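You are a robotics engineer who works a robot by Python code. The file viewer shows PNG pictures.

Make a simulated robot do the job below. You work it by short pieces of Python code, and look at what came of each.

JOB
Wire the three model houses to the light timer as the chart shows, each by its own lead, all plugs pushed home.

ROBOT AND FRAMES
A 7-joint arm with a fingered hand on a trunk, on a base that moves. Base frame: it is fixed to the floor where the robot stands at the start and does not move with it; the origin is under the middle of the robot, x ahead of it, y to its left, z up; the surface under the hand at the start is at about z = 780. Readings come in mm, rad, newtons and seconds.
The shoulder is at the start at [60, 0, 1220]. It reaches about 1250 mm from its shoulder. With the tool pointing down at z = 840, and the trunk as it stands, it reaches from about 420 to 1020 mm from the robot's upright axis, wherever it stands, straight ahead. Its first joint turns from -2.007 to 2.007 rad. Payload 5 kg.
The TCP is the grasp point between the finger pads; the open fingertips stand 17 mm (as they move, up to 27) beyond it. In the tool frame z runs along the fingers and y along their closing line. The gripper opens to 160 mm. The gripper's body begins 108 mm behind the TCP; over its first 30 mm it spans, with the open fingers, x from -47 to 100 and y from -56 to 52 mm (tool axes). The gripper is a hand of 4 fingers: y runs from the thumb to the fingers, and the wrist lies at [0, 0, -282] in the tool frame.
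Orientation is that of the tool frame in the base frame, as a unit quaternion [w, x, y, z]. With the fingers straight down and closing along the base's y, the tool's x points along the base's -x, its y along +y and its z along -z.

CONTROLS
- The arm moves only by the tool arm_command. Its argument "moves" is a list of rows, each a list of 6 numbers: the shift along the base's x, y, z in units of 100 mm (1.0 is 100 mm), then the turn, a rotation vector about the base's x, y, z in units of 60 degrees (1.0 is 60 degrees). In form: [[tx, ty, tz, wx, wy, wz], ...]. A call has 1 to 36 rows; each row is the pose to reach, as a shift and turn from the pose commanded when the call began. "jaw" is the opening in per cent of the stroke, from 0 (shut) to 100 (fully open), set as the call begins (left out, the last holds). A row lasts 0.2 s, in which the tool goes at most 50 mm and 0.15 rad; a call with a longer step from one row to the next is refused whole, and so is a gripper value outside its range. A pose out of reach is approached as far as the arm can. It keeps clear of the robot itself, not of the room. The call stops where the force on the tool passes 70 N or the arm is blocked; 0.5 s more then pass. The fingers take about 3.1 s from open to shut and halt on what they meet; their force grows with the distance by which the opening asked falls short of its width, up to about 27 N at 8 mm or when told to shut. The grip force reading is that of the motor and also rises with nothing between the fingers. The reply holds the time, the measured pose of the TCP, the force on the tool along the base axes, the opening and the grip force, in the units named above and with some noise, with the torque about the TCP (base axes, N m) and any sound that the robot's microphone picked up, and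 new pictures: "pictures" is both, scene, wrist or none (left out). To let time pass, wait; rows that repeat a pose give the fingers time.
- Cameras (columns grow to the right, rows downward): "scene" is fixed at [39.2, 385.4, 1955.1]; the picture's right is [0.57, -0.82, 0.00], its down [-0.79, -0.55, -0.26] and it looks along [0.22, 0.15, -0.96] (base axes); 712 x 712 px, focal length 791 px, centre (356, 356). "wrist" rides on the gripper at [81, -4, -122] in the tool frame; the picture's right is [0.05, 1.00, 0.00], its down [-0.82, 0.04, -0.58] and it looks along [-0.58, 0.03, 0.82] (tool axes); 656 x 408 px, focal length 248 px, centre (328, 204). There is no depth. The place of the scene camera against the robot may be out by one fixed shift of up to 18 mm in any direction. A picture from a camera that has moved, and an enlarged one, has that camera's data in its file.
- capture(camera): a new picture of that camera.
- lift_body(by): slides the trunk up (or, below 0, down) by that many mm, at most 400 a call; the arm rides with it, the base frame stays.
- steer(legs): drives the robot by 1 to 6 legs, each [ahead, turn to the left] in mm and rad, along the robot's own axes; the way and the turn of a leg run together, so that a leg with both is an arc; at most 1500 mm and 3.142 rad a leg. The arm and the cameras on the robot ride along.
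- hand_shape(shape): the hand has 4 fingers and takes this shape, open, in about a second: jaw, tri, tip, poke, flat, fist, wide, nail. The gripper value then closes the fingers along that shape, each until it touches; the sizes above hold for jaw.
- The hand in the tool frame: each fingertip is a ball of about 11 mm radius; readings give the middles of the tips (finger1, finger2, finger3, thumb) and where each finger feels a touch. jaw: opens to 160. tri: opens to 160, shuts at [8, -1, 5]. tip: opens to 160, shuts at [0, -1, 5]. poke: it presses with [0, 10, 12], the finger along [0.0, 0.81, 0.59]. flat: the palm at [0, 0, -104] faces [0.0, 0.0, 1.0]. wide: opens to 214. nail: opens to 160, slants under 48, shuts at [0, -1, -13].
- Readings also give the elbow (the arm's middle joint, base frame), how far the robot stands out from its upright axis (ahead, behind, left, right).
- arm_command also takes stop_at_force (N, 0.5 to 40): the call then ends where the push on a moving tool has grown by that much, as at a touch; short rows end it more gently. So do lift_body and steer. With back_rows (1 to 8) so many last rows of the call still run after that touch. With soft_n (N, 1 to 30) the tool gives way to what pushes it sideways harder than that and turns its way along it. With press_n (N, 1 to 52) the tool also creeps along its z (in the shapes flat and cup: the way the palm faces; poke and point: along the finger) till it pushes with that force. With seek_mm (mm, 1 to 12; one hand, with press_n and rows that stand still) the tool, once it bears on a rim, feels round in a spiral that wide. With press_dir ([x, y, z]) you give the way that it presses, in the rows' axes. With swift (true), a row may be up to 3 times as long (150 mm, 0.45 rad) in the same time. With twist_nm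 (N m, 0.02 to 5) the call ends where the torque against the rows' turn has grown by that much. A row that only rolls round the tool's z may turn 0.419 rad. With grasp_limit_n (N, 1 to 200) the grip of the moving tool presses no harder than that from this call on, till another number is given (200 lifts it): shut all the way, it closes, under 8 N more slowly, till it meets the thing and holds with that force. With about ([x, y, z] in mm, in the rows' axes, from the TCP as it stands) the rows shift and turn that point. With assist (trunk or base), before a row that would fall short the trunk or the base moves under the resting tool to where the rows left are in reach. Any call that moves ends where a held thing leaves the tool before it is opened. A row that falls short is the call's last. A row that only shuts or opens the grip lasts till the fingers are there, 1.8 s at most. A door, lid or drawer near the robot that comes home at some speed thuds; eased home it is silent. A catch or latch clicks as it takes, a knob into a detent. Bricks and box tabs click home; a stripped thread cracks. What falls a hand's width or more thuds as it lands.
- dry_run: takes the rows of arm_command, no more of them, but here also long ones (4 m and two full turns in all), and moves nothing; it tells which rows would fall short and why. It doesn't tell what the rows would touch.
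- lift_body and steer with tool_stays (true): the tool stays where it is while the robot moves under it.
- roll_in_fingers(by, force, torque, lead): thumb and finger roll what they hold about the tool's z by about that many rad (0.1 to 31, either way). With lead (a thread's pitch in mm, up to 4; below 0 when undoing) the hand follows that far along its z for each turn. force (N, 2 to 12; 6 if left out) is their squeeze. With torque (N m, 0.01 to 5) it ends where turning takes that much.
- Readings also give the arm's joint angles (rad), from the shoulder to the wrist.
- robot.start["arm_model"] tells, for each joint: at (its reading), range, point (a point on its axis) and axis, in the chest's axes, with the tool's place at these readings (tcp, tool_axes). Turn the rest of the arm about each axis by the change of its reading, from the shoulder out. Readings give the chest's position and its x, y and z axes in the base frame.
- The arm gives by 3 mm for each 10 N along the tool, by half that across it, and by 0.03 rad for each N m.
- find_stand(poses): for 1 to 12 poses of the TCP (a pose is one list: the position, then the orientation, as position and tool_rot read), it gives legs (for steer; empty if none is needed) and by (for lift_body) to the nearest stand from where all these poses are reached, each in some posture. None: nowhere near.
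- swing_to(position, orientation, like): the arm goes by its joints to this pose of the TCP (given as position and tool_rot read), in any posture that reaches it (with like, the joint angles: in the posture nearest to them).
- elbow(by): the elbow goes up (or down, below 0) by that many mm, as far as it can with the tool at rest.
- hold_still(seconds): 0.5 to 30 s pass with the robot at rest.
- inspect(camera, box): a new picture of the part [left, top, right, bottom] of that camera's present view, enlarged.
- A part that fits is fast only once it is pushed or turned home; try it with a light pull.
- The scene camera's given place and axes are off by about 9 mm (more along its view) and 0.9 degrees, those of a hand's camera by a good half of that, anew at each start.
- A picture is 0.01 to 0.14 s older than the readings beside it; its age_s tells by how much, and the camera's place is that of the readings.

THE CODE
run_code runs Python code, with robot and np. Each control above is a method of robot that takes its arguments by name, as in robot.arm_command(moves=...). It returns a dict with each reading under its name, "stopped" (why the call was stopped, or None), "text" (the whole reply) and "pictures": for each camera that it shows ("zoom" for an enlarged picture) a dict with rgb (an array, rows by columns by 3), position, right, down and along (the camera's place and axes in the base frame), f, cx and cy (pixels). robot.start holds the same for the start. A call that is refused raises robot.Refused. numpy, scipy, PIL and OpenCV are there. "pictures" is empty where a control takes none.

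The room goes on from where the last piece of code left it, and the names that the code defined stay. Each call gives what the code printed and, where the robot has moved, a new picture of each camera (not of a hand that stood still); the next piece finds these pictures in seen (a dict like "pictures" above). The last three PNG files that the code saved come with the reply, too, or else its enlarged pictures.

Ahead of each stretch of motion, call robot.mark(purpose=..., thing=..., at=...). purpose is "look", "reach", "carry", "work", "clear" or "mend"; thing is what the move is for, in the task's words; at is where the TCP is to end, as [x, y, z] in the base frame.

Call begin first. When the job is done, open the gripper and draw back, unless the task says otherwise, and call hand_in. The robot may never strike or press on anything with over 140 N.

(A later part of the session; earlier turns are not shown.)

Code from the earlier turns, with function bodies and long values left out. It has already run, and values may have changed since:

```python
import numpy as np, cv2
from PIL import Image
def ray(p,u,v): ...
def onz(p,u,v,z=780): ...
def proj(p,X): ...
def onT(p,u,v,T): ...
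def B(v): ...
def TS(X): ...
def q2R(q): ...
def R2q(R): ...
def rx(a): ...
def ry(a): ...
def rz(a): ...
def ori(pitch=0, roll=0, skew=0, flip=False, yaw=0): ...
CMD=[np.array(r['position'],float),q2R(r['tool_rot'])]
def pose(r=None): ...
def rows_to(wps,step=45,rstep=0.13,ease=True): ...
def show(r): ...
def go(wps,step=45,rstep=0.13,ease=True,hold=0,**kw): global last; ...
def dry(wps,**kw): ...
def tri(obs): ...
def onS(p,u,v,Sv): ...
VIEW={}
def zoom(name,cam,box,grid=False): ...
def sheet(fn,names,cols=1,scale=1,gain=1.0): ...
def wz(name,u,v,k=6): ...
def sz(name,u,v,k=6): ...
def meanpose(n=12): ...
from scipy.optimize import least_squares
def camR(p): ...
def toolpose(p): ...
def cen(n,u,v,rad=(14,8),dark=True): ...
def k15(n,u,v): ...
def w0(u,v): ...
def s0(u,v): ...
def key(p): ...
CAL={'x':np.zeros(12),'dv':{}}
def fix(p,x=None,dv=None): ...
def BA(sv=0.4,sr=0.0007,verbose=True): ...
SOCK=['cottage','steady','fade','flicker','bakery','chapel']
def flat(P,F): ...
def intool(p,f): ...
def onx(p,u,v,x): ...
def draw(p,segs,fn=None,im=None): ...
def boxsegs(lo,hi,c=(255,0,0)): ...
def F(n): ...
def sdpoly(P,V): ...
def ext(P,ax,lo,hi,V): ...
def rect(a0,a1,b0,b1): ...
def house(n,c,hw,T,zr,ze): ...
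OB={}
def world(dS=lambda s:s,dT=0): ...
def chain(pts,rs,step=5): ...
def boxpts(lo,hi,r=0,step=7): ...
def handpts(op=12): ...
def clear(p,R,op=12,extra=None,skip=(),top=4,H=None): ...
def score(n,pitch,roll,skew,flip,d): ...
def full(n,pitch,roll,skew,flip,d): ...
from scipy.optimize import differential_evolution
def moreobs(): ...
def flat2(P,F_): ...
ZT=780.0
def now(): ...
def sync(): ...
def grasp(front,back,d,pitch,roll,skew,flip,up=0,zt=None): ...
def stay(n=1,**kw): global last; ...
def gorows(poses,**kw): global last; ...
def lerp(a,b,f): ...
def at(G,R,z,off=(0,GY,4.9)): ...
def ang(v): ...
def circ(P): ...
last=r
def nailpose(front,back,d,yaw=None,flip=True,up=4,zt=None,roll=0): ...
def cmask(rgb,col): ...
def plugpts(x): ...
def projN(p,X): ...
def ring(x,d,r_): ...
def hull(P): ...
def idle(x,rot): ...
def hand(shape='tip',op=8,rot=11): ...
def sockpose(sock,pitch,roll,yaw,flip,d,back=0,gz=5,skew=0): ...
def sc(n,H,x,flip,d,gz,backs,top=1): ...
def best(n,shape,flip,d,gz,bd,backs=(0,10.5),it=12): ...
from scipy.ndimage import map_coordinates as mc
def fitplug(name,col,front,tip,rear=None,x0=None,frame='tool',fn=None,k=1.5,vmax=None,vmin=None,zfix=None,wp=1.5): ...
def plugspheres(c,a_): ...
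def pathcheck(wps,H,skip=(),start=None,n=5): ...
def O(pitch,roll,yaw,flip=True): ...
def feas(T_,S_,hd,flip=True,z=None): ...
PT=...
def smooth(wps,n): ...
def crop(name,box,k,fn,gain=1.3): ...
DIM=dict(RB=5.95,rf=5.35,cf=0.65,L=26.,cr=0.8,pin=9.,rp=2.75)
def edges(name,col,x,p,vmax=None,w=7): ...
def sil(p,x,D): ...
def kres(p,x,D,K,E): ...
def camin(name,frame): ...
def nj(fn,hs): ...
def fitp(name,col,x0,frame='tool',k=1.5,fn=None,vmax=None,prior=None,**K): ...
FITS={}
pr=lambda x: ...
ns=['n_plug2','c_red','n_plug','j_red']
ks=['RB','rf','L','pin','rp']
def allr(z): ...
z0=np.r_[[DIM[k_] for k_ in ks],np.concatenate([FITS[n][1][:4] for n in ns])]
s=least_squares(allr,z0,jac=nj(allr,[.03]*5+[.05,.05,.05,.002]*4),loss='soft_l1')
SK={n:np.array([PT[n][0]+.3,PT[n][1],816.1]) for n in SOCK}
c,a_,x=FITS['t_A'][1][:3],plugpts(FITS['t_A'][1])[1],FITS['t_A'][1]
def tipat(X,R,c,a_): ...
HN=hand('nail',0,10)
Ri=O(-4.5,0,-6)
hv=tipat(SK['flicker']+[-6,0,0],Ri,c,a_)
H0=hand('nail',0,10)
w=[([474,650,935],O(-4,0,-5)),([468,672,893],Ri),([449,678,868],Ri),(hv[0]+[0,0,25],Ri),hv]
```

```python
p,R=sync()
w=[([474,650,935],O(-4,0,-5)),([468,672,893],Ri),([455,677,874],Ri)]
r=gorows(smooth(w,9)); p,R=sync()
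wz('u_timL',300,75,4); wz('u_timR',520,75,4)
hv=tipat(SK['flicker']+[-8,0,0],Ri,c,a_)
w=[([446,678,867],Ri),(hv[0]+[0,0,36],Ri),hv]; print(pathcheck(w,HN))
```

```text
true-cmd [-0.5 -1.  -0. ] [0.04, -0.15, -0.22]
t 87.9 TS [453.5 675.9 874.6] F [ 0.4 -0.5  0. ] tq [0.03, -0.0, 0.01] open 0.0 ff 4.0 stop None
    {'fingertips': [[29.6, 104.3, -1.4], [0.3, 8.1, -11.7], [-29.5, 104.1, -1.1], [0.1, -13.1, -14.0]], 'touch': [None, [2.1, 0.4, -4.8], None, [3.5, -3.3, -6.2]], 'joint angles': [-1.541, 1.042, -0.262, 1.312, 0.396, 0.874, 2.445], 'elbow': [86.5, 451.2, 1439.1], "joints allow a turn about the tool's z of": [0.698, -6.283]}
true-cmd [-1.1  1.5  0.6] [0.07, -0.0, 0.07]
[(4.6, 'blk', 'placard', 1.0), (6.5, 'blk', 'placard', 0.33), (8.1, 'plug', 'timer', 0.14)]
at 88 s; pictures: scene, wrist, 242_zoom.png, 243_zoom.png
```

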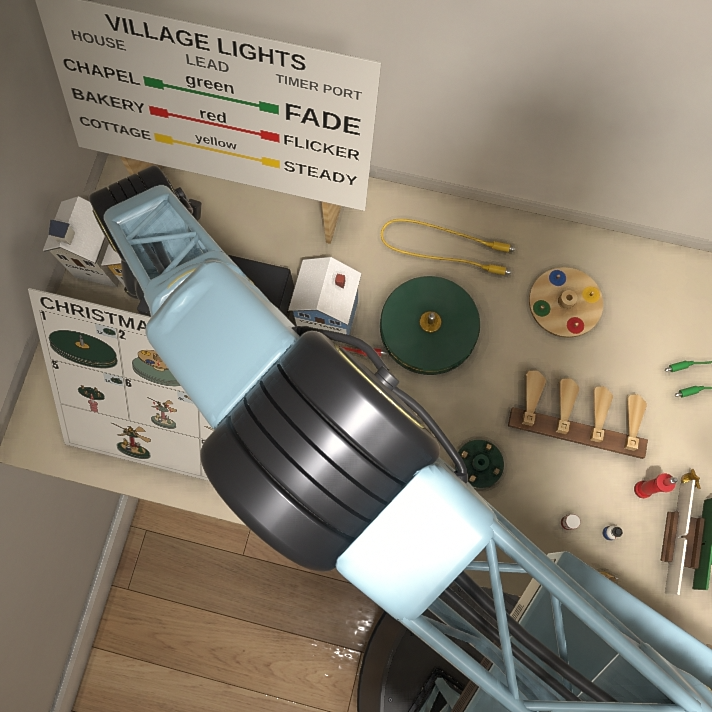

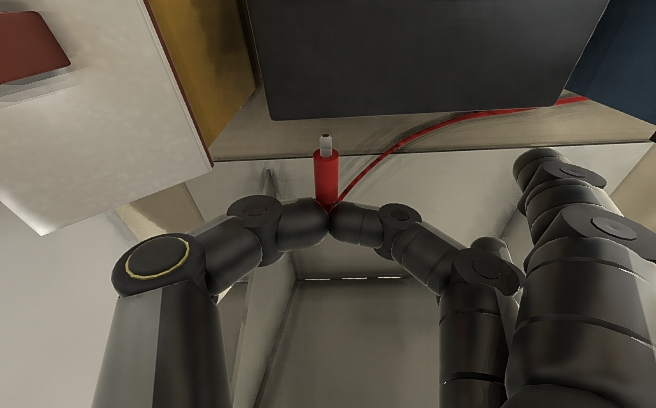

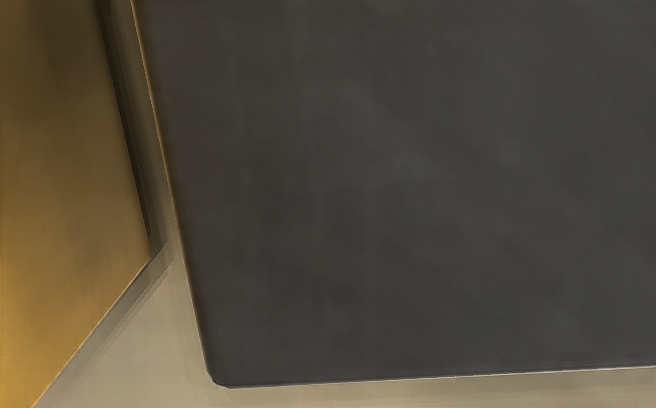

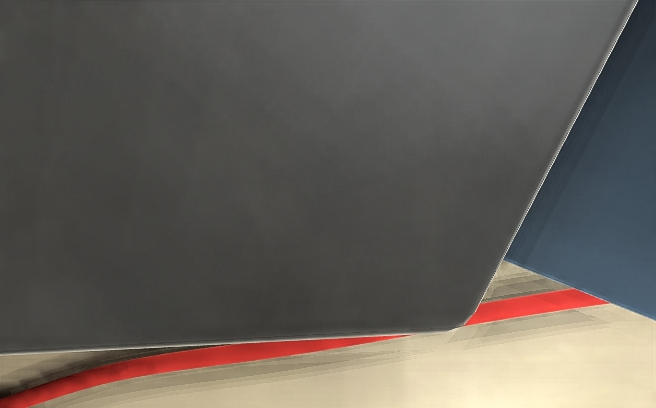

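```python
sz('v_sB',365,350); sheet('s1.png',['v_sB'],gain=1.3)
HO=hand('nail',16,0)
for hd in (0,-15,-30,-45,-60):
    print('heading',hd,' S=',list(range(390,461,10)))
    for T_ in range(440,476,5): print(T_,' '.join('%5.0f'%feas(T_,S_,hd)[0] for S_ in range(390,461,10)),feas(T_,420,hd)[1:])
```

```text
heading 0  S= [390, 400, 410, 420, 430, 440, 450, 460]
440    -4    -5    -5    -5    -5    -5    -6   -10 ('wrist', 'placard')
445     1    -0    -1    -4    -8   -10   -11   -12 ('f1', 'disc')
450     4    -0    -5    -8   -12   -14   -15   -16 ('f1', 'disc')
455     1    -3    -8   -12   -15   -18   -20   -21 ('f1', 'disc')
460    -2    -6   -11   -15   -18   -21   -21   -21 ('f1', 'disc')
465    -3    -8   -13   -17   -21   -21   -21   -21 ('f1', 'disc')
470    -8   -11   -15   -19   -21   -21   -21   -21 ('f1', 'disc')
475   -12   -12   -17   -21   -21   -21   -21   -21 ('f1', 'disc')
heading -15  S= [390, 400, 410, 420, 430, 440, 450, 460]
440    -4    -5    -5    -5    -8    -8    -8    -8 ('wrist', 'placard')
445     1    -0    -0    -6   -11   -12   -12   -12 ('palm', 'cotroof')
450     5     5    -0    -6   -11   -12   -18   -18 ('palm', 'cotroof')
455     8     5    -1    -7   -12   -14   -19   -19 ('palm', 'cotroof')
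460     3     3    -1    -8   -12   -14   -19   -19 ('palm', 'cotroof')
465    -2    -2    -2    -8   -12   -15   -19   -19 ('palm', 'cotroof')
470    -7    -7    -7    -9   -12   -16   -19   -19 ('palm', 'cotroof')
475   -11   -12   -12   -12   -12   -16   -19   -19 ('th', 'cot')
heading -30  S= [390, 400, 410, 420, 430, 440, 450, 460]
440    -4    -5    -5    -5    -5    -9   -12   -15 ('wrist', 'placard')
445     1    -0    -0    -1    -5    -9   -12   -15 ('palm', 'cotroof')
450    -0    -3    -3    -3    -7   -11   -13   -17 ('th', 'cot')
455    -4    -8    -8    -8    -8   -12   -13   -19 ('th', 'cot')
460    -6   -13   -13   -13   -13   -13   -15   -19 ('th', 'cot')
465    -7   -17   -18   -18   -18   -18   -18   -19 ('th', 'cot')
470    -7   -17   -23   -23   -23   -23   -23   -23 ('th', 'cot')
475    -7   -17   -27   -28   -28   -28   -28   -28 ('th', 'cot')
heading -45  S= [390, 400, 410, 420, 430, 440, 450, 460]
440    -4    -5    -7    -7    -7    -7    -8   -12 ('th', 'cot')
445     1    -5   -12   -12   -12   -12   -12   -12 ('th', 'cot')
450     4    -6   -16   -17   -17   -17   -17   -17 ('th', 'cot')
455     4    -6   -16   -22   -22   -22   -22   -22 ('th', 'cot')
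460     4    -6   -16   -26   -27   -27   -27   -27 ('th', 'cot')
465     4    -6   -16   -26   -32   -32   -32   -32 ('th', 'cot')
470     4    -6   -16   -26   -36   -37   -37   -37 ('th', 'cot')
475     1    -6   -16   -26   -36   -42   -42   -41 ('th', 'cot')
heading -60  S= [390, 400, 410, 420, 430, 440, 450, 460]
440    -4    -5    -5   -12   -18   -18   -18   -18 ('th', 'cot')
445     1    -0    -2   -12   -22   -22   -22   -22 ('th', 'cot')
450     5     5    -2   -12   -22   -28   -28   -28 ('th', 'cot')
455     2     4    -2   -12   -22   -32   -32   -32 ('th', 'cot')
460    -1     0    -3   -12   -22   -32   -38   -38 ('th', 'cot')
465    -4    -4    -6   -12   -22   -32   -42   -42 ('th', 'cot')
470    -6    -5    -9   -12   -22   -32   -42   -48 ('th', 'cot')
475    -8    -8   -10   -12   -22   -32   -42   -48 ('palm', 'cotroof')
at 88 s; pictures: s1.png
```

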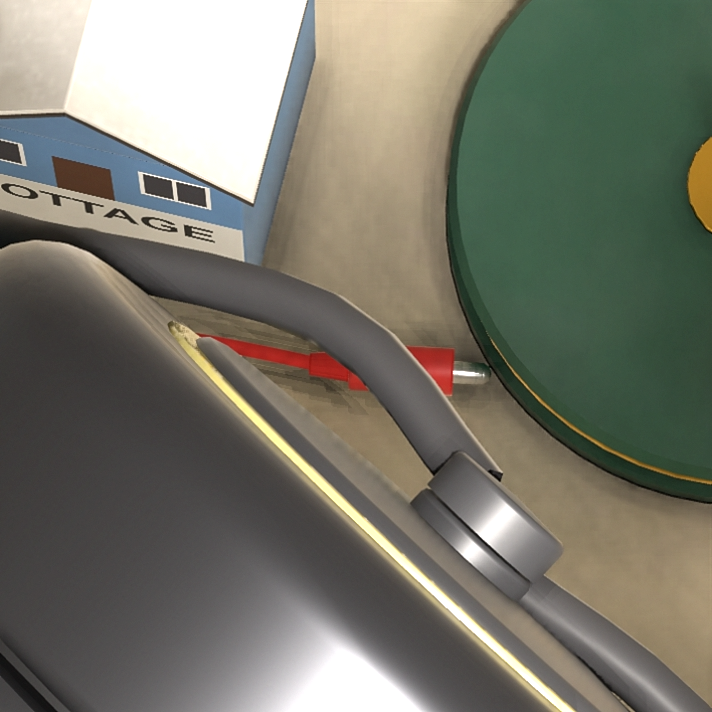

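```python
f=F('v_sB'); Bf=TS(onz(f,452,372,786)); Bg=TS(onz(f,311,365,786)); print(Bf,Bg,ang(Bf-Bg))
NB=np.array([[x_,y_,-1.0] for x_ in(-7,7) for y_ in(17,-19)]+[[0,40,-4.2],[0,-46,-6.8],[30,124.3,-4],[-30,124.3,-4]])
def nailat(G,hd,pitch,roll,flip=True,zt=ZT):
    R=O(pitch,roll,hd,flip); q=np.array([G[0],G[1],0.])-R@np.array([0,-1,-6]); q[2]=zt-(NB@R.T)[:,2].min(); return q,R
def bestnail(G,hd,dh=25,zt=ZT,skip=('table','plate'),flip=True):
    fn=lambda x:-clear(*nailat(G,hd+x[0],x[1],x[2],flip,zt),H=HO,skip=skip,top=1)[0][0]+0.05*abs(x[0])+0.1*abs(x[1])+0.1*abs(x[2])
    s=differential_evolution(fn,[(-dh,dh),(-10,6),(-9,1) if flip else (-1,9)],maxiter=8,popsize=6,seed=0,polish=False,tol=0)
    return s.x,clear(*nailat(G,hd+s.x[0],s.x[1],s.x[2],flip,zt),H=HO,skip=skip,top=2)
u=(Bf-Bg)/np.linalg.norm(Bf-Bg)
for d in (8,20,35): print('here d',d,bestnail(Bf-d*u,ang(u)))
for T_ in (425,435,445,455,465):
    for S_ in (415,425,435): print(T_,S_,bestnail((T_,S_),-88))
```

```text
[490.1 402.4 786. ] [483.4 437.  786. ] -78.97779865958148
here d 8 (array([16.3, -9.3,  0.4]), [(1.8, 'th', 'disc'), (2.7, 'palm', 'cotroof')])
here d 20 (array([ 1.6, -9.4,  0.7]), [(2.6, 'palm', 'cotroof'), (2.6, 'th', 'disc')])
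here d 35 (array([-14.2,  -9.4,   1. ]), [(0.1, 'palm', 'cotroof'), (0.2, 'f3', 'rib1')])
425 415 (array([15.5, -9.8, -3.9]), [(13.7, 'th', 'cot'), (13.7, 'wrist', 'placard')])
425 425 (array([10.1, -9.5, -4.4]), [(8.7, 'palm', 'cotroof'), (9.3, 'wrist', 'placard')])
425 435 (array([ 5.1, -8.8, -4.7]), [(5.1, 'wrist', 'placard'), (5.2, 'th', 'cot')])
435 415 (array([18.1, -9.8, -0.6]), [(11.3, 'th', 'cot'), (12.2, 'palm', 'cotroof')])
435 425 (array([12.4, -9.8, -1.1]), [(6.7, 'palm', 'cotroof'), (7.1, 'wrist', 'placard')])
435 435 (array([ 6.6, -9.7, -1.7]), [(1.9, 'palm', 'cotroof'), (3.3, 'wrist', 'placard')])
445 415 (array([ 7.2, -9.4,  1. ]), [(8.8, 'th', 'disc'), (8.9, 'wrist', 'placard')])
445 425 (array([-3.7, -9.7, -1.9]), [(5.5, 'palm', 'cotroof'), (5.8, 'th', 'disc')])
445 435 (array([ -4.2, -10. ,  -1.4]), [(0.2, 'palm', 'cotroof'), (3.7, 'wrist', 'placard')])
455 415 (array([11.4, -9. ,  0.9]), [(6.3, 'palm', 'cotroof'), (6.6, 'th', 'disc')])
455 425 (array([-0.8, -9.1,  0.8]), [(5.6, 'th', 'disc'), (6.1, 'palm', 'cotroof')])
455 435 (array([-3.4, -9.7,  0.9]), [(2.3, 'palm', 'cotroof'), (4.0, 'wrist', 'placard')])
465 415 (array([17.5, -9.8,  0.9]), [(5.2, 'palm', 'cotroof'), (7.7, 'th', 'disc')])
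465 425 (array([ 2.8, -8.9,  0.8]), [(3.8, 'palm', 'cotroof'), (4.9, 'th', 'disc')])
465 435 (array([-4.4, -9.4,  0.8]), [(1.5, 'palm', 'cotroof'), (3.6, 'f3', 'rib1')])
at 88 s; pictures: none, as the robot has not moved
```

```python
import inspect as _i
print(now(), CMD)
print(c,a_,SK)
r1=robot.capture(camera='wrist'); r2=robot.capture(camera='scene')
from PIL import Image
Image.fromarray(r1['pictures']['wrist']['rgb']).resize((1312,816),Image.LANCZOS).save('w.png')
Image.fromarray(r2['pictures']['scene']['rgb']).resize((1068,1068),Image.LANCZOS).save('s.png')
```

```text
(array([453.9, 678.5, 874.6]), array([[ 1. , -0.1, -0.1],
       [-0.1, -1. ,  0. ],
       [-0.1, -0. , -1. ]])) [array([184.1, 795.3, 874.6]), array([[ 1. ,  0.3, -0.1],
       [ 0.3, -1. , -0. ],
       [-0.1, -0. , -1. ]])]
[35.7 -4.5 -6.3] [ 1.  -0.1 -0.1] {'cottage': array([495.3, 495. , 816.1]), 'steady': array([495.5, 586.9, 816.1]), 'fade': array([495.4, 633. , 816.1]), 'flicker': array([495.3, 679. , 816.1]), 'bakery': array([494.8, 770.1, 816.1]), 'chapel': array([494.7, 860.3, 816.1])}
at 88 s; pictures: w.png, s.png
```

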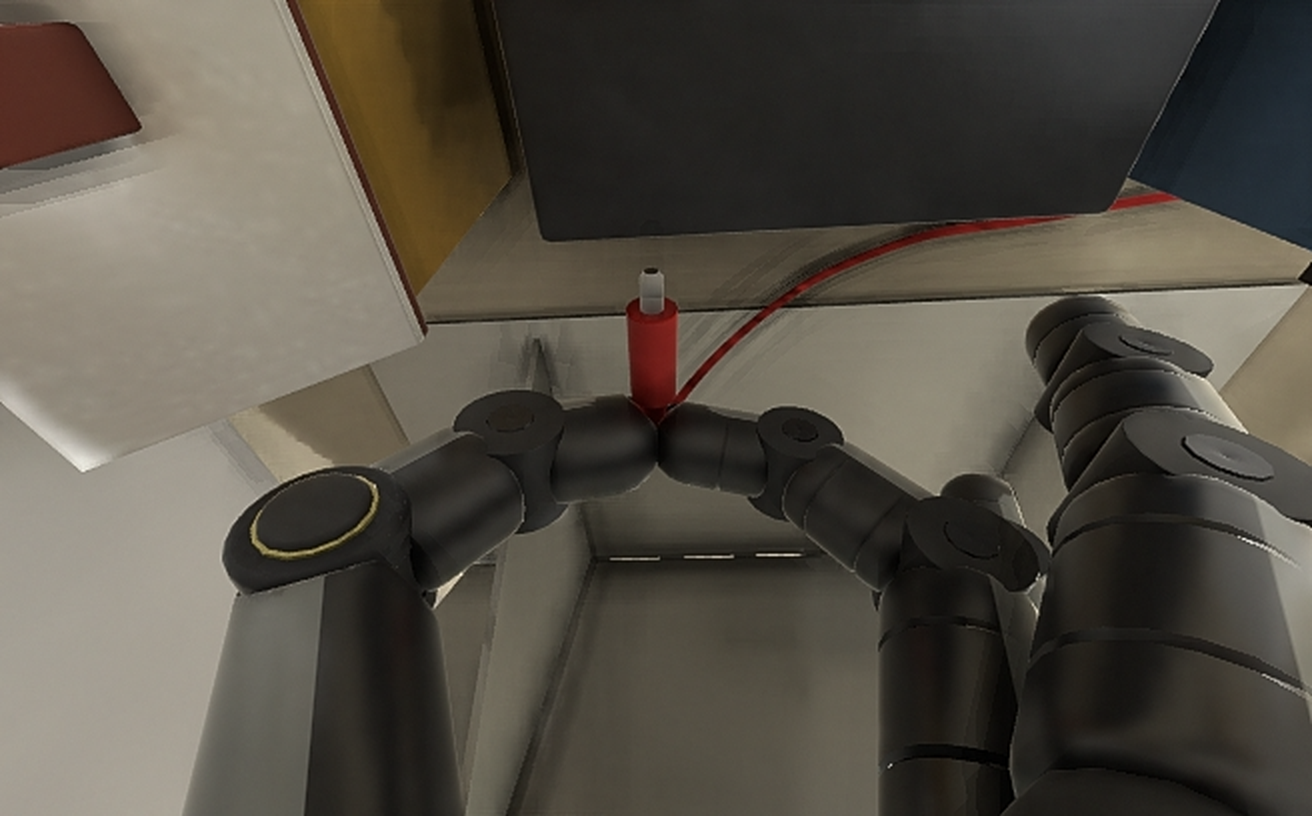

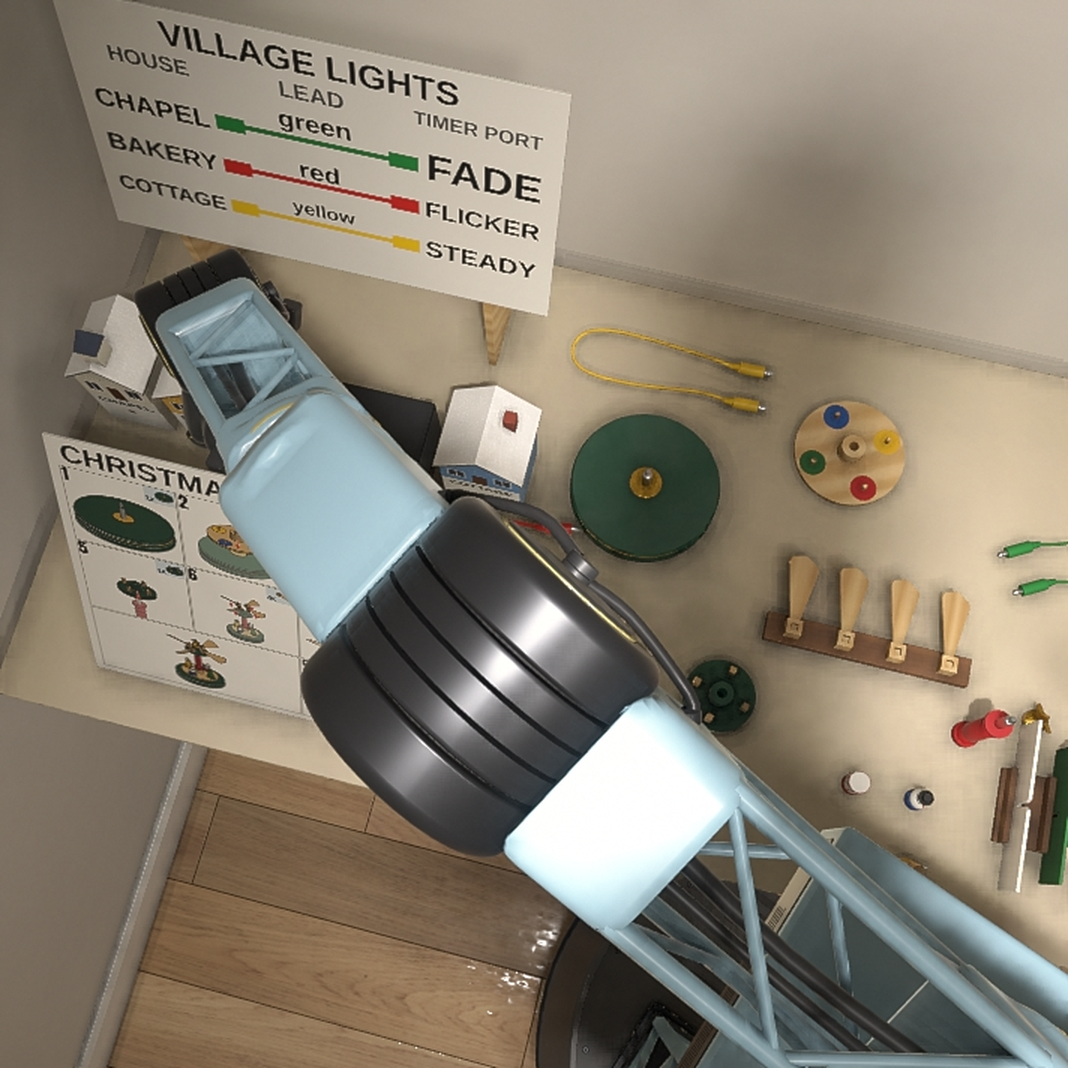

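```python
np.set_printoptions(precision=2,suppress=True)
print(c,a_)
Ri=O(-4.5,0,-6)
hv=tipat(SK['flicker']+[-8,0,0],Ri,c,a_)
print(hv)
w=[([446,678,867],Ri),(hv[0]+[0,0,36],Ri),hv]
print(pathcheck(w,HN))
print(clear(hv[0],hv[1],H=HN))
print(Ri@a_)
print(list(OB.keys()) if isinstance(OB,dict) else [o[0] for o in OB])
print(last['text'])
```

```text
[35.69 -4.51 -6.26] [ 0.99 -0.06 -0.1 ]
(array([441.89, 678.66, 812.5 ]), array([[ 0.99, -0.1 , -0.08],
       [-0.1 , -0.99,  0.01],
       [-0.08, -0.  , -1.  ]]))
[(4.6, 'blk', 'placard', 1.0), (6.5, 'blk', 'placard', 0.33), (8.1, 'plug', 'timer', 0.14)]
[(8.1, 'plug', 'timer'), (16.1, 'f1', 'timer'), (19.3, 'palm', 'bakroof'), (20.7, 'f1', 'table')]
[ 1.   -0.04  0.02]
['cot', 'cotroof', 'bak', 'bakroof', 'chap', 'chaproof', 'timer', 'tower', 'spire', 'chim1', 'chim2', 'placard', 'plate', 'rib1', 'rib2', 'wall', 'back', 'table', 'chart', 'disc', 'dpin', 'hub', 'tree', 'rack', 'platter', 'shaft', 'bsock', 'blades']
time: 87.9
position: [184.6, 792.7, 874.6]
tool_rot: [0.003, 0.991, 0.13, -0.039]
wrist_force: [0.5, -0.3, 0.0]
torque: [0.03, 0.01, 0.01]
opening: 0.0
finger_force: 4.0
shape: nail
fingertips: [[29.6, 104.3, -1.4], [0.3, 8.1, -11.7], [-29.5, 104.1, -1.1], [0.1, -13.1, -14.0]]
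touch: [-, [2.1, 0.4, -4.8], -, [3.5, -3.3, -6.2]]
joint angles: [-1.541, 1.042, -0.262, 1.312, 0.396, 0.874, 2.445]
elbow: [86.5, 451.2, 1439.1]
joints allow a turn about the tool's z of: [0.698, -6.283]
trunk travel left (down, up): [-576.0, 414.0]
robot x, y, heading: [-1.4, 1.1, 0.004]
stands out: [310.0, 310.0, 877.0, 350.0]
chest position: [0.3, -0.3, 1220.8]
chest axes: [[1.0, 0.0, 0.0], [0.0, 1.0, -0.0003], [0.0, 0.0003, 1.0]]
at 88 s; pictures: none, as the robot has not moved
```

```python
robot.mark(purpose='carry',thing='red plug to timer port FLICKER',at=list(B(hv[0])) if True else None)
r=go(w,step=20)
show(r)
print(now())
wz('h1',329,171,4.6); wz('h1b',329,150,2.2)
sheet('o.png',['h1','h1b'],cols=1,scale=1.5,gain=1.3)
```

```text
t 89.2 TS [443.3  676.42 810.3 ] F [-0.15  0.16 -0.3 ] tq [-0.01, 0.03, 0.02] open 0.0 ff 4.6 stop None
    {'fingertips': [[29.6, 104.3, -1.4], [0.3, 8.1, -11.7], [-29.5, 104.1, -1.1], [0.1, -13.1, -14.0]], 'touch': [None, [1.6, 0.1, -4.4], None, [4.2, -3.6, -5.8]], 'joint angles': [-1.539, 1.121, -0.241, 1.304, 0.414, 0.803, 2.44], 'elbow': [85.3, 467.8, 1399.5], "joints allow a turn about the tool's z of": [0.698, -6.283]}
t 89.2 TS [443.3  676.42 810.3 ] F [-0.15  0.16 -0.3 ] tq [-0.01, 0.03, 0.02] open 0.0 ff 4.6 stop None
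    {'fingertips': [[29.6, 104.3, -1.4], [0.3, 8.1, -11.7], [-29.5, 104.1, -1.1], [0.1, -13.1, -14.0]], 'touch': [None, [1.6, 0.1, -4.4], None, [4.2, -3.6, -5.8]], 'joint angles': [-1.539, 1.121, -0.241, 1.304, 0.414, 0.803, 2.44], 'elbow': [85.3, 467.8, 1399.5], "joints allow a turn about the tool's z of": [0.698, -6.283]}
(array([442.78, 676.09, 811.66]), array([[ 0.99, -0.1 , -0.08],
       [-0.1 , -0.99,  0.01],
       [-0.08,  0.  , -1.  ]]))
at 89 s; pictures: scene, wrist, o.png
```

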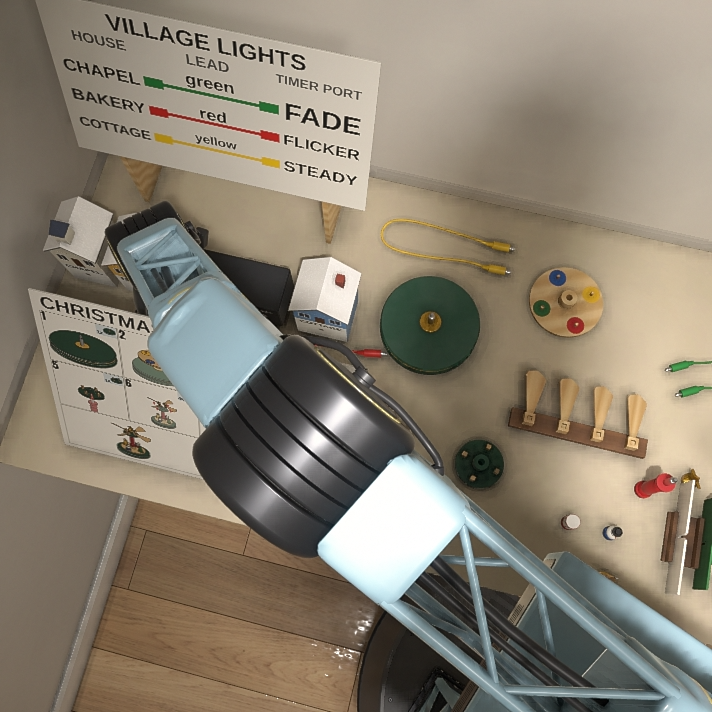

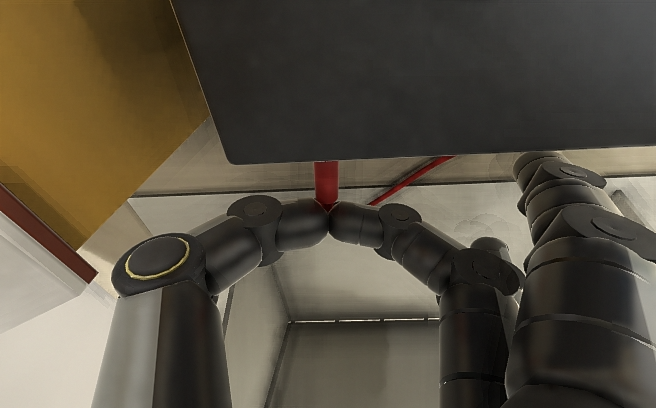

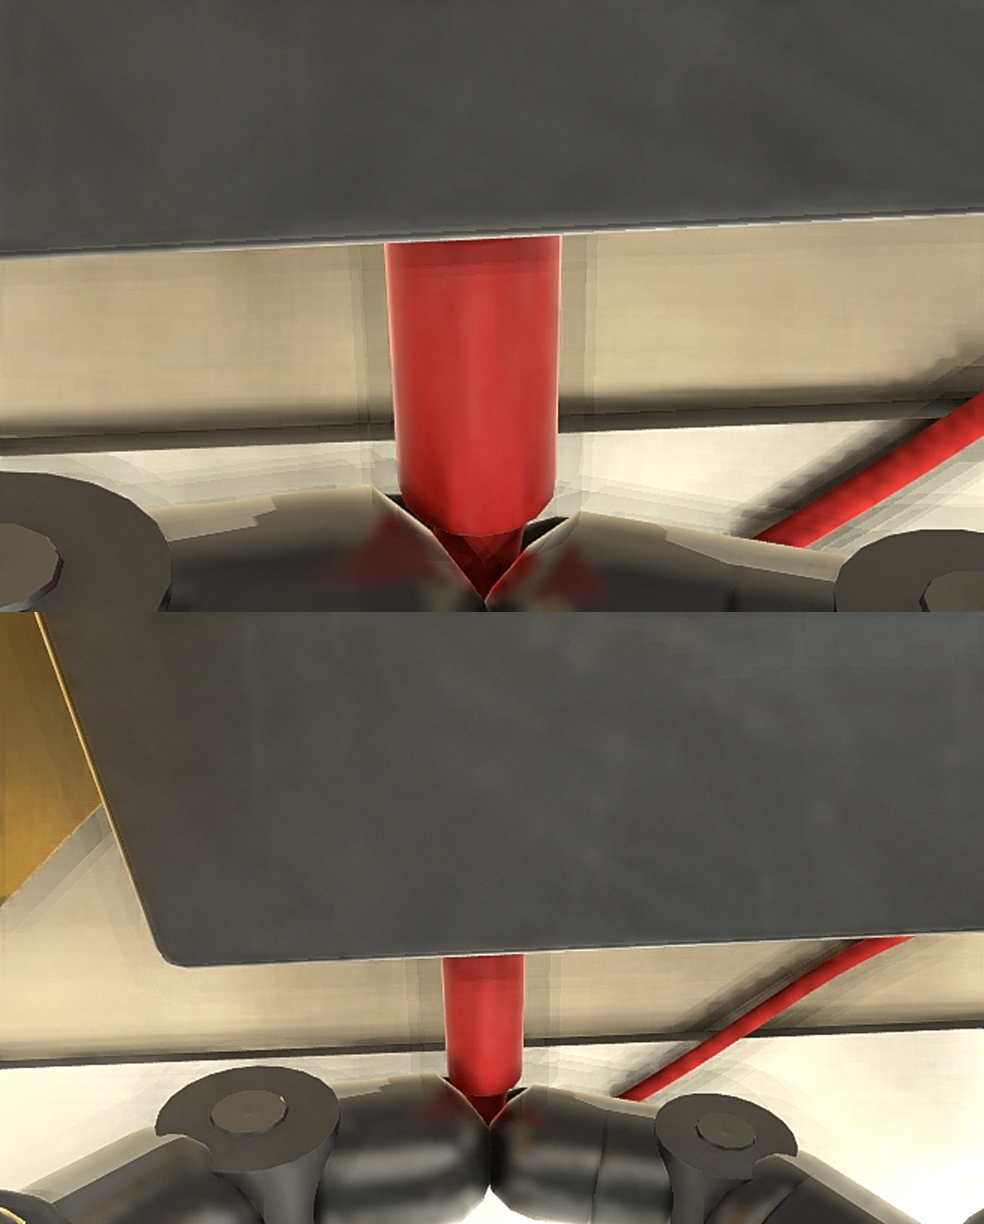

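```python
print(type(VIEW['h1b']), VIEW['h1b'].keys() if hasattr(VIEW['h1b'],'keys') else None)
f=F('h1b'); print({k:(v if k!='rgb' else v.shape) for k,v in f.items()})
k=1.5
for uv in [(35,612),(100,790),(158,945),(190,967),(400,958),(700,944),(980,931)]:
    print(uv, onz(f,uv[0]/k,(uv[1]-612)/k,855))
print(OB['timer'])
print({k:v for k,v in PT.items()})
print(CAL)
```

```text
<class 'dict'> dict_keys(['position', 'right', 'down', 'along', 'f', 'cx', 'cy', 'age_s', 'rgb', 'cam', 'pos', 'R'])
{'position': array([261.88, 818.78, 917.94]), 'right': array([ 0.31, -0.95, -0.  ]), 'down': array([-0.73, -0.24,  0.64]), 'along': array([-0.61, -0.19, -0.77]), 'f': 545.0, 'cx': 325.8, 'cy': 322.5, 'age_s': 0.042, 'rgb': (408, 656, 3), 'cam': 'wrist', 'pos': array([174.9, 789.6, 810.3]), 'R': array([[ 0.96,  0.26, -0.08],
       [ 0.26, -0.97, -0.02],
       [-0.08, -0.  , -1.  ]]), 'tp': array([174.53, 789.11, 811.66]), 'tR': array([[ 0.96,  0.26, -0.08],
       [ 0.26, -0.97, -0.02],
       [-0.08,  0.  , -1.  ]])}
(35, 612) [242.73 844.76 855.  ]
(100, 790) [231.65 840.43 855.  ]
(158, 945) [219.19 835.42 855.  ]
(190, 967) [217.79 832.59 855.  ]
(400, 958) [224.38 815.06 855.  ]
(700, 944) [233.71 790.59 855.  ]
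(980, 931) [242.2  768.31 855.  ]
(0, 495.3, 563, [(558, 780.0), (708, 780.0), (708, 855), (558, 855)])
{'cottage': array([494.98, 495.02, 816.22]), 'steady': array([495.19, 586.93, 816.13]), 'fade': array([495.1 , 632.95, 816.1 ]), 'flicker': array([495.02, 678.99, 816.09]), 'bakery': array([494.49, 770.1 , 816.08]), 'chapel': array([494.38, 860.25, 815.91]), 'cotBR': array([495.86, 456.52, 780.59]), 'cotBL': array([495.67, 533.54, 780.24]), 'bandR': array([495.51, 456.67, 846.41]), 'bandL': array([495.21, 533.12, 846.08]), 'plate': array([435.91, 400.07, 783.11]), 'topR': array([ 395.95,  399.86, 1043.81]), 'topL': array([ 394.85,  819.87, 1043.77]), 'spire': array([508.75, 860.4 , 977.87]), 'discpin': array([548.55, 340.92, 841.73]), 'hub': array([360.78, 227.71, 805.27]), 'blade': array([441.5 , 170.13, 807.76]), 'r1f': array([401.39, 349.3 , 786.31]), 'r2f': array([409.62, 310.19, 786.2 ]), 'r1b': array([375.71, 343.86, 786.39]), 'r2b': array([384.11, 304.89, 786.44]), 'r1t': array([410.16, 351.23, 785.88]), 'r2t': array([418.51, 312.02, 786.12]), 'rib1': array([425.77, 482.81, 783.12]), 'rib2': array([425.14, 734.34, 783.13]), 'rib2top': array([364.92, 738.61, 986.74]), 'bakridge': array([491.02, 769.97, 925.3 ]), 'chapridge': array([490.81, 860.13, 930.23]), 'cotridge': array([491.3 , 494.87, 920.53]), 'bakeave': array([491.64, 729.93, 884.78]), 'spireB': array([519.93, 849.23, 948.18]), 'pred': array([603.35, 125.97, 786.02]), 'pblue': array([672.97, 166.06, 785.37]), 'pyel': array([658.24, 111.47, 785.78]), 'phole': array([638.32, 146.05, 803.1 ]), 'g1t': array([566.4 , -16.32, 784.67]), 'g1f': array([570.68, -23.76, 786.37]), 'g1b': array([583.73, -46.27, 786.35]), 'g2b': array([548.43, -66.03, 786.29]), 'y1t': array([703.76, 238.35, 786.32]), 'y2t': array([664.25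, 237.31, 786.27]), 'spireR': array([497.52, 848.73, 948.2 ]), 'plateL': array([435.32, 819.24, 783.3 ])}
{'x': array([ -2.95,   1.6 , -20.75,   0.01,   0.  ,   0.01,   2.27,  -2.06,
         8.7 ,  -0.  ,   0.  ,   0.  ]), 'dv': {(np.float64(295.8), np.float64(803.1), np.float64(1115.4)): array([ 0.21, -0.07,  0.33, -0.  ,  0.  , -0.  ]), (np.float64(309.5), np.float64(355.9), np.float64(958.6)): array([-0.4 ,  0.51,  0.02,  0.  ,  0.  ,  0.  ]), (np.float64(310.7), np.float64(463.0), np.float64(958.6)): array([ 0.22, -0.22,  0.22,  0.  , -0.  ,  0.  ]), (np.float64(361.8), np.float64(267.5), np.float64(1011.5)): array([-0.02,  0.09, -0.57, -0.  , -0.  , -0.  ]), (np.float64(554.9), np.float64(36.5), np.float64(1233.8)): array([-0.04, -0.24, -0.07, -0.  ,  0.  ,  0.  ])}}
at 89 s; pictures: none, as the robot has not moved
```

```python
for uv in [(35,612),(100,790),(158,945),(190,967),(400,958),(700,944),(980,931)]:
    print(uv, TS(onz(f,uv[0]/k,(uv[1]-612)/k,855)))
print(TS(f['tp']), TS(f['pos']), TS(CMD[0]))
print(list(VIEW.keys()))
```

```text
(35, 612) [526.28 703.97 855.  ]
(100, 790) [514.38 703.84 855.  ]
(158, 945) [500.95 703.57 855.  ]
(190, 967) [498.64 701.42 855.  ]
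(400, 958) [498.6  682.69 855.  ]
(700, 944) [498.65 656.5  855.  ]
(980, 931) [498.69 632.66 855.  ]
[442.78 676.09 811.66] [443.3  676.42 810.3 ] [441.89 678.66 812.5 ]
['a_red', 'a_hub', 'a_blade', 'a_pin', 'a_top', 'a_spire', 'a_th', 'a_f2', 'a_corner', 's_red', 's_hub', 's_pin', 's_corner', 's_cornerL', 's_blade', 'b_cot', 'b_tim', 'b_far', 'b_red', 'b_plate', 'b_rib', 'b_top', 'b_th', 'b_f2', 'b_leg', 'b_f1', 'b_f3', 'sb_hand', 'sb_fing', 'sb_wrist', 'z1', 'z2', 'z3', 'z5', 'S', 'y', 'g', 'W0', 'w1a', 'w1b', 's1b', 's1a', 's1c', 's1d', 'W1', 'z4', 'z6', 'sk1', 'sk2', 'b_corner', 'b_wall', 'c_red', 'c_plate', 'c_rib', 'c_blade', 'c_tips', 'c_tree', 'd_tips', 'e_tips', 'e_tips2', 'g_red', 'g_hub', 'h_tips', 'i_hub', 'i_rack', 'i_hub2', 'i_plug', 'j_red', 'j_hub', 'k_red', 'l_tips', 'l_tips2', 'm_plug', 'n_plug', 'n_plug2', 'n_plug3', 'n_plug4', 'n_plug5', 'o_plug', 'p_timL', 'p_timR', 'p_bak', 'p_bak2', 'p_cot', 'p_chap', 'p_topL', 'p_plateL', 'p_rib', 'q_B', 'q_A', 'q_sB', 'q_B2', 'r_B', 'r_sB', 't_A', 't_B', 'u_timL', 'u_timR', 'v_sB', 'h1', 'h1b']
at 89 s; pictures: none, as the robot has not moved
```

```python
wz('h1L',228,160,6)
sheet('o.png',['h1L','u_timL','p_timL','b_tim'],cols=2,scale=1,gain=1.6)
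for n in ['h1L','u_timL','p_timL','b_tim','u_timR','p_timR']:
    f=F(n); print(n,TS(f['position']), proj(f,B([495.3,708,855])), proj(f,B([495.3,558,855])))
```

```text
h1L [534.98 672.89 917.94] [273.63 296.02] [3407.52  159.87]
u_timL [545.9  674.87 981.05] [212.12 410.55] [1394.48  349.78]
p_timL [ 563.15  647.98 1106.89] [347.36 242.45] [1283.65  211.14]
b_tim [412.35 230.   952.47] [448.96 172.88] [286.52 273.7 ]
u_timR [545.9  674.87 981.05] [-667.88  410.55] [514.48 349.78]
p_timR [ 563.15  647.98 1106.89] [-666.44  242.45] [269.85 211.14]
at 89 s; pictures: o.png
```

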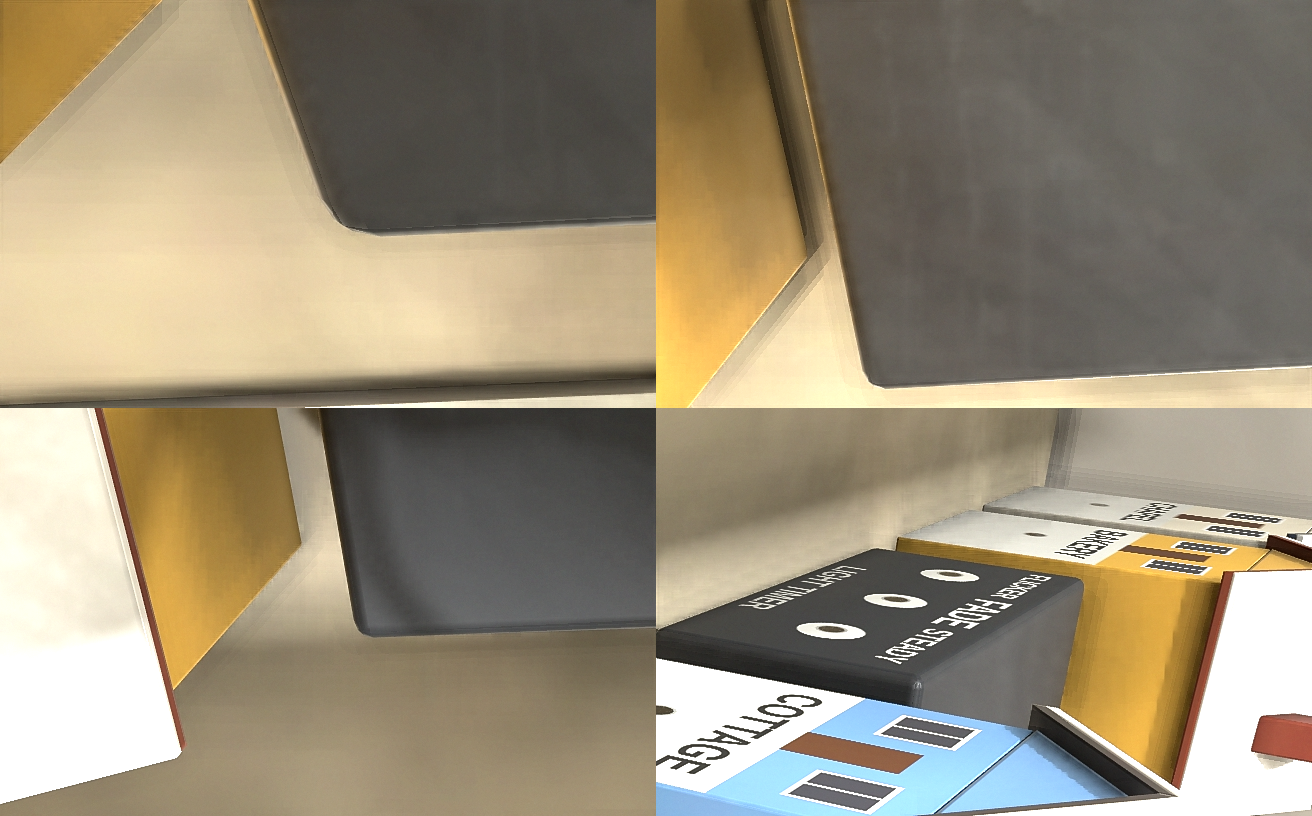

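```python
import cv2
from scipy.optimize import least_squares
from scipy.ndimage import map_coordinates, gaussian_filter
def edgepts(name,p0,p1,n=12,w=14,sign=None,ch=None):
    im=VIEW[name]['rgb'].astype(float)
    g=im.mean(2) if ch is None else im@np.array(ch,float)
    g=gaussian_filter(g,1.2)
    p0=np.array(p0,float);p1=np.array(p1,float);d=(p1-p0)/np.linalg.norm(p1-p0);nn=np.array([-d[1],d[0]])
    out=[]
    for t in np.linspace(0,1,n):
        q=p0+(p1-p0)*t
        s=np.arange(-w,w+.01,.25)
        v=np.mean([map_coordinates(g,[(q[1]+j*d[1]+s*nn[1]),(q[0]+j*d[0]+s*nn[0])],order=1,mode='nearest') for j in range(-3,4)],0)
        dv=np.gradient(v); dv=np.abs(dv) if sign is None else sign*dv
        i=np.argmax(dv); out.append(q+s[i]*nn)
    return np.array(out)
def rayT(f,u,v):
    d=f['along']+f['right']*(u-f['cx'])/f['f']+f['down']*(v-f['cy'])/f['f']
    o=TS(f['position']); return o,(TS(f['position']+d)-o)/np.linalg.norm(d)
sheet('o.png',['u_timR','p_timR'],cols=2,scale=1,gain=1.6)
E={}
E['h1L','L']=edgepts('h1L',(256,15),(318,195),ch=[0,0,1]); E['h1L','F']=edgepts('h1L',(390,235),(640,223))
E['u_timL','L']=edgepts('u_timL',(150,100),(203,360)); E['u_timL','F']=edgepts('u_timL',(240,387),(640,367))
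E['p_timL','L']=edgepts('p_timL',(330,70),(351,205)); E['p_timL','F']=edgepts('p_timL',(385,228),(640,218))
for (n,e),P in E.items():
    f=F(n); 
    sl=[]
    for u,v in P:
        o,d=rayT(f,u,v); sl.append((d[1] if e!='F' else d[0])/-d[2])
    print(n,e,o,np.round(np.median(sl),4),np.round(np.std(sl),4))
```

```text
h1L L [534.98 672.89 917.94] 0.4913 0.0002
h1L F [534.98 672.89 917.94] -0.5773 0.001
u_timL L [545.9  674.87 981.05] 0.259 0.0007
u_timL F [545.9  674.87 981.05] -0.3782 0.0004
p_timL L [ 563.15  647.98 1106.89] 0.2311 0.0001
p_timL F [ 563.15  647.98 1106.89] -0.261 0.0004
at 89 s; pictures: o.png
```

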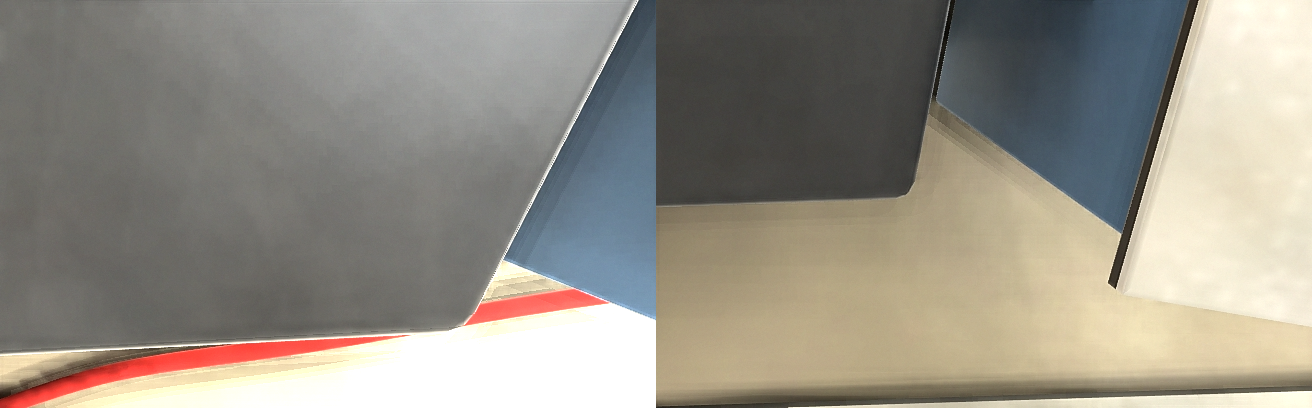

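```python
E['u_timR','R']=edgepts('u_timR',(620,25),(515,235),ch=[1,0,0],w=8); E['p_timR','R']=edgepts('p_timR',(273,110),(260,175),w=8)
SL={}
for (n,e),P in E.items():
    f=F(n); sl=[]
    for u,v in P:
        o,d=rayT(f,u,v); sl.append((d[1] if e!='F' else d[0])/-d[2])
    SL[n,e]=(o,np.median(sl)); print(n,e,o,np.round(np.median(sl),4),np.round(np.std(sl),4))
def res(x,r):
    sL,sR,tF,zt=x[:4]; dv={'h':x[4:7],'u':x[7:10],'p':x[10:13]}; R_=[]
    for (n,e),(o,m) in SL.items():
        o=o+dv[n[0]]
        h=o[1] if e!='F' else o[0]
        cen={'L':sL-r,'R':sR+r,'F':tF+r}[e]
        dist=(h+m*(o[2]-(zt-r))-cen)/np.hypot(1,m)*(1 if e=='L' else -1)
        R_.append((dist-r)/0.15)
    return np.r_[R_,x[4:]/0.7]
for r_ in [2,3,4]:
    s=least_squares(res,np.r_[708,558,495,855,np.zeros(9)],args=(r_,)); print(r_,s.x[:4],(s.x[0]+s.x[1])/2,s.x[0]-s.x[1],s.x[4:],s.cost)
```

```text
h1L L [534.98 672.89 917.94] 0.4913 0.0002
h1L F [534.98 672.89 917.94] -0.5773 0.001
u_timL L [545.9  674.87 981.05] 0.259 0.0007
u_timL F [545.9  674.87 981.05] -0.3782 0.0004
p_timL L [ 563.15  647.98 1106.89] 0.2311 0.0001
p_timL F [ 563.15  647.98 1106.89] -0.261 0.0004
u_timR R [545.9  674.87 981.05] -0.8694 0.0002
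p_timR R [ 563.15  647.98 1106.89] -0.3459 0.0002
2 [708.15 558.61 495.27 849.6 ] 633.3814134679608 149.53564134854105 [ 0.59  0.84  0.07 -0.37 -1.09 -0.23 -0.22  0.25  0.16] 2.793814174764463
3 [708.24 558.52 495.17 850.13] 633.3834596992795 149.72071175321264 [ 0.6   0.83  0.06 -0.36 -1.09 -0.22 -0.23  0.27  0.16] 2.7661934442473313
4 [708.34 558.43 495.06 850.66] 633.3855072677334 149.90579039772047 [ 0.6   0.81  0.05 -0.36 -1.09 -0.21 -0.25  0.28  0.16] 2.7406274166398075
at 89 s; pictures: none, as the robot has not moved
```

```python
OB['timer']=(0,495.2,563,[(558.4,780.),(708.2,780.),(708.2,850.3),(558.4,850.3)])
sheet('o.png',['t_A','h1'],cols=1,scale=1.5,gain=1.3)
for n in ['t_A','h1']:
    print(n,VIEW[n]['cx'],VIEW[n]['cy'],VIEW[n]['f'])
    L=edgepts(n,(260,180),(265,320),n=6,ch=[0,1,0],w=10);R_=edgepts(n,(373,180),(370,320),n=6,ch=[0,1,0],w=10)
    print(L[:,0],R_[:,0],(L[:,0]+R_[:,0])/2,R_[:,0]-L[:,0])
```

```text
t_A 323.4 356.5 1147.7
[256.5  258.25 259.5  261.5  263.25 264.75] [371.5  371.4  370.55 370.45 370.6  370.25] [314.   314.83 315.03 315.98 316.93 317.5 ] [115.   113.15 111.05 108.95 107.35 105.5 ]
h1 323.4 356.5 1147.7
[259.25 260.5  262.5  264.   265.5  265.5 ] [371.5  371.4  370.55 369.45 369.6  369.5 ] [315.38 315.95 316.52 316.72 317.55 317.5 ] [112.25 110.9  108.05 105.45 104.1  104.  ]
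at 89 s; pictures: o.png
```

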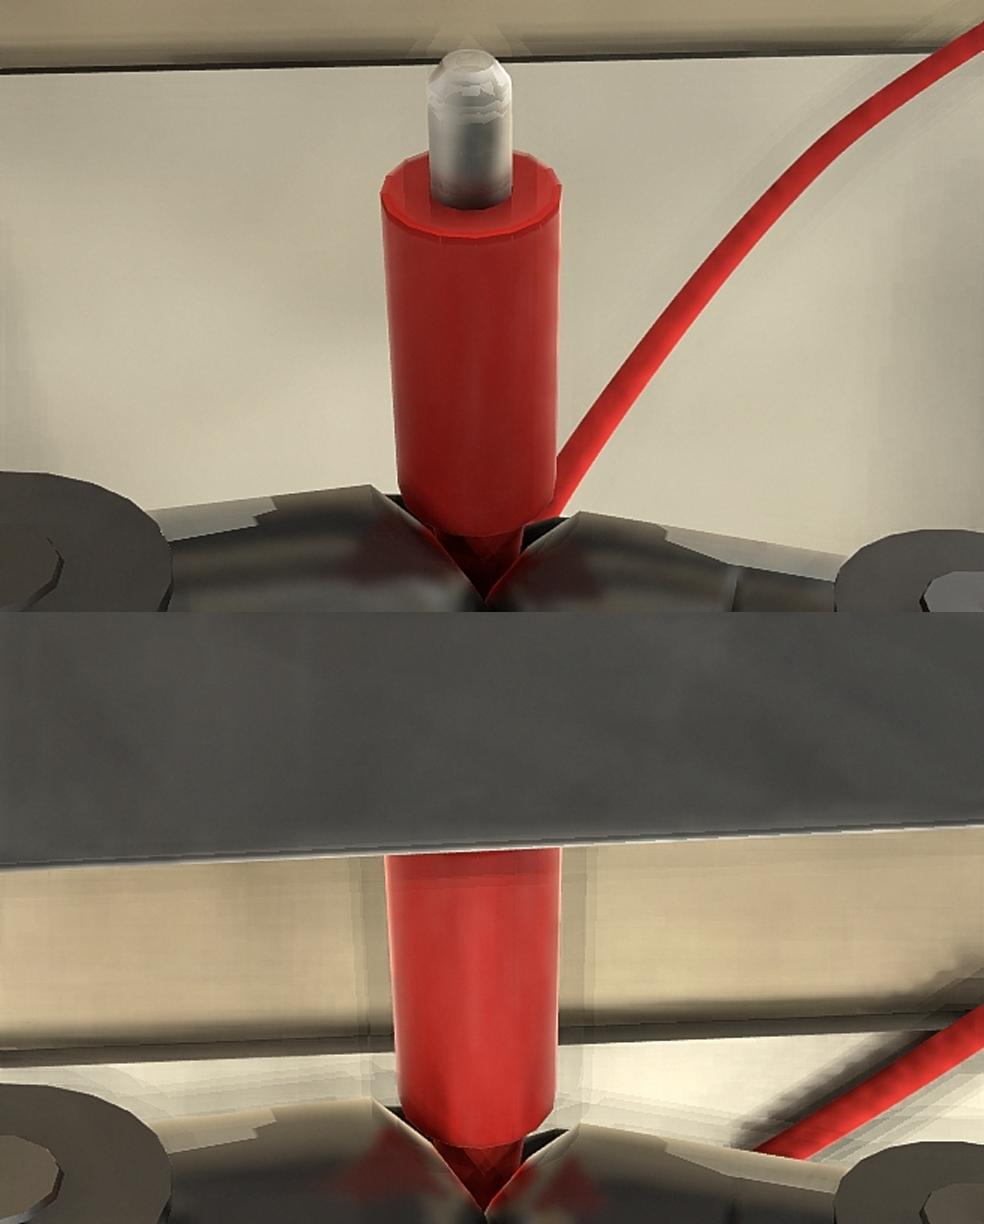

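```python
for i in range(4):
    r=robot.capture(camera='wrist'); print(r.get('time'), r.get('position'), TS(r['pictures']['wrist']['position']))
print(r.keys())
am=robot.start['arm_model']; print(am)
```

```text
None None [533.22 671.01 926.8 ]
None None [533.22 671.01 926.8 ]
None None [533.22 671.01 926.8 ]
None None [533.22 671.01 926.8 ]
dict_keys(['stopped', 'text', 'taken', 'pictures'])
{'at': [0.37559, 0.3941, 0.53564, 1.96995, -0.26459, 0.84579, -1.26746], 'range': [[-1.95477, 1.95477], [-0.31416, 2.70526], [-2.56563, 2.56563], [0.03491, 2.56563], [-2.86234, 2.86234], [-2.00713, 2.00713], [-3.00197, 3.00197]], 'point': [[59.9, -0.1, -99.9], [59.9, -0.1, 0.1], [113.4, -21.2, 138.4], [278.2, -62.5, 446.8], [413.3, -32.0, 380.2], [637.1, 38.2, 172.4], [637.1, 38.2, 102.4]], 'axis': [[0.0001, 0.0001, -1.0], [0.3668, 0.9303, 0.0001], [0.3572, -0.1409, 0.9233], [-0.123, 0.9728, 0.196], [0.7143, 0.224, -0.663], [-0.2989, 0.9543, 0.0003], [0.0, 0.0003, -1.0]], 'slides': [False, False, False, False, False, False, False], 'tcp': [637.1, 38.3, -109.3], 'tool_axes': [[-1.0, -0.0002, 0.0], [-0.0002, 1.0, 0.0003], [0.0, 0.0003, -1.0]]}
at 89 s; pictures: none, as the robot has not moved
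```

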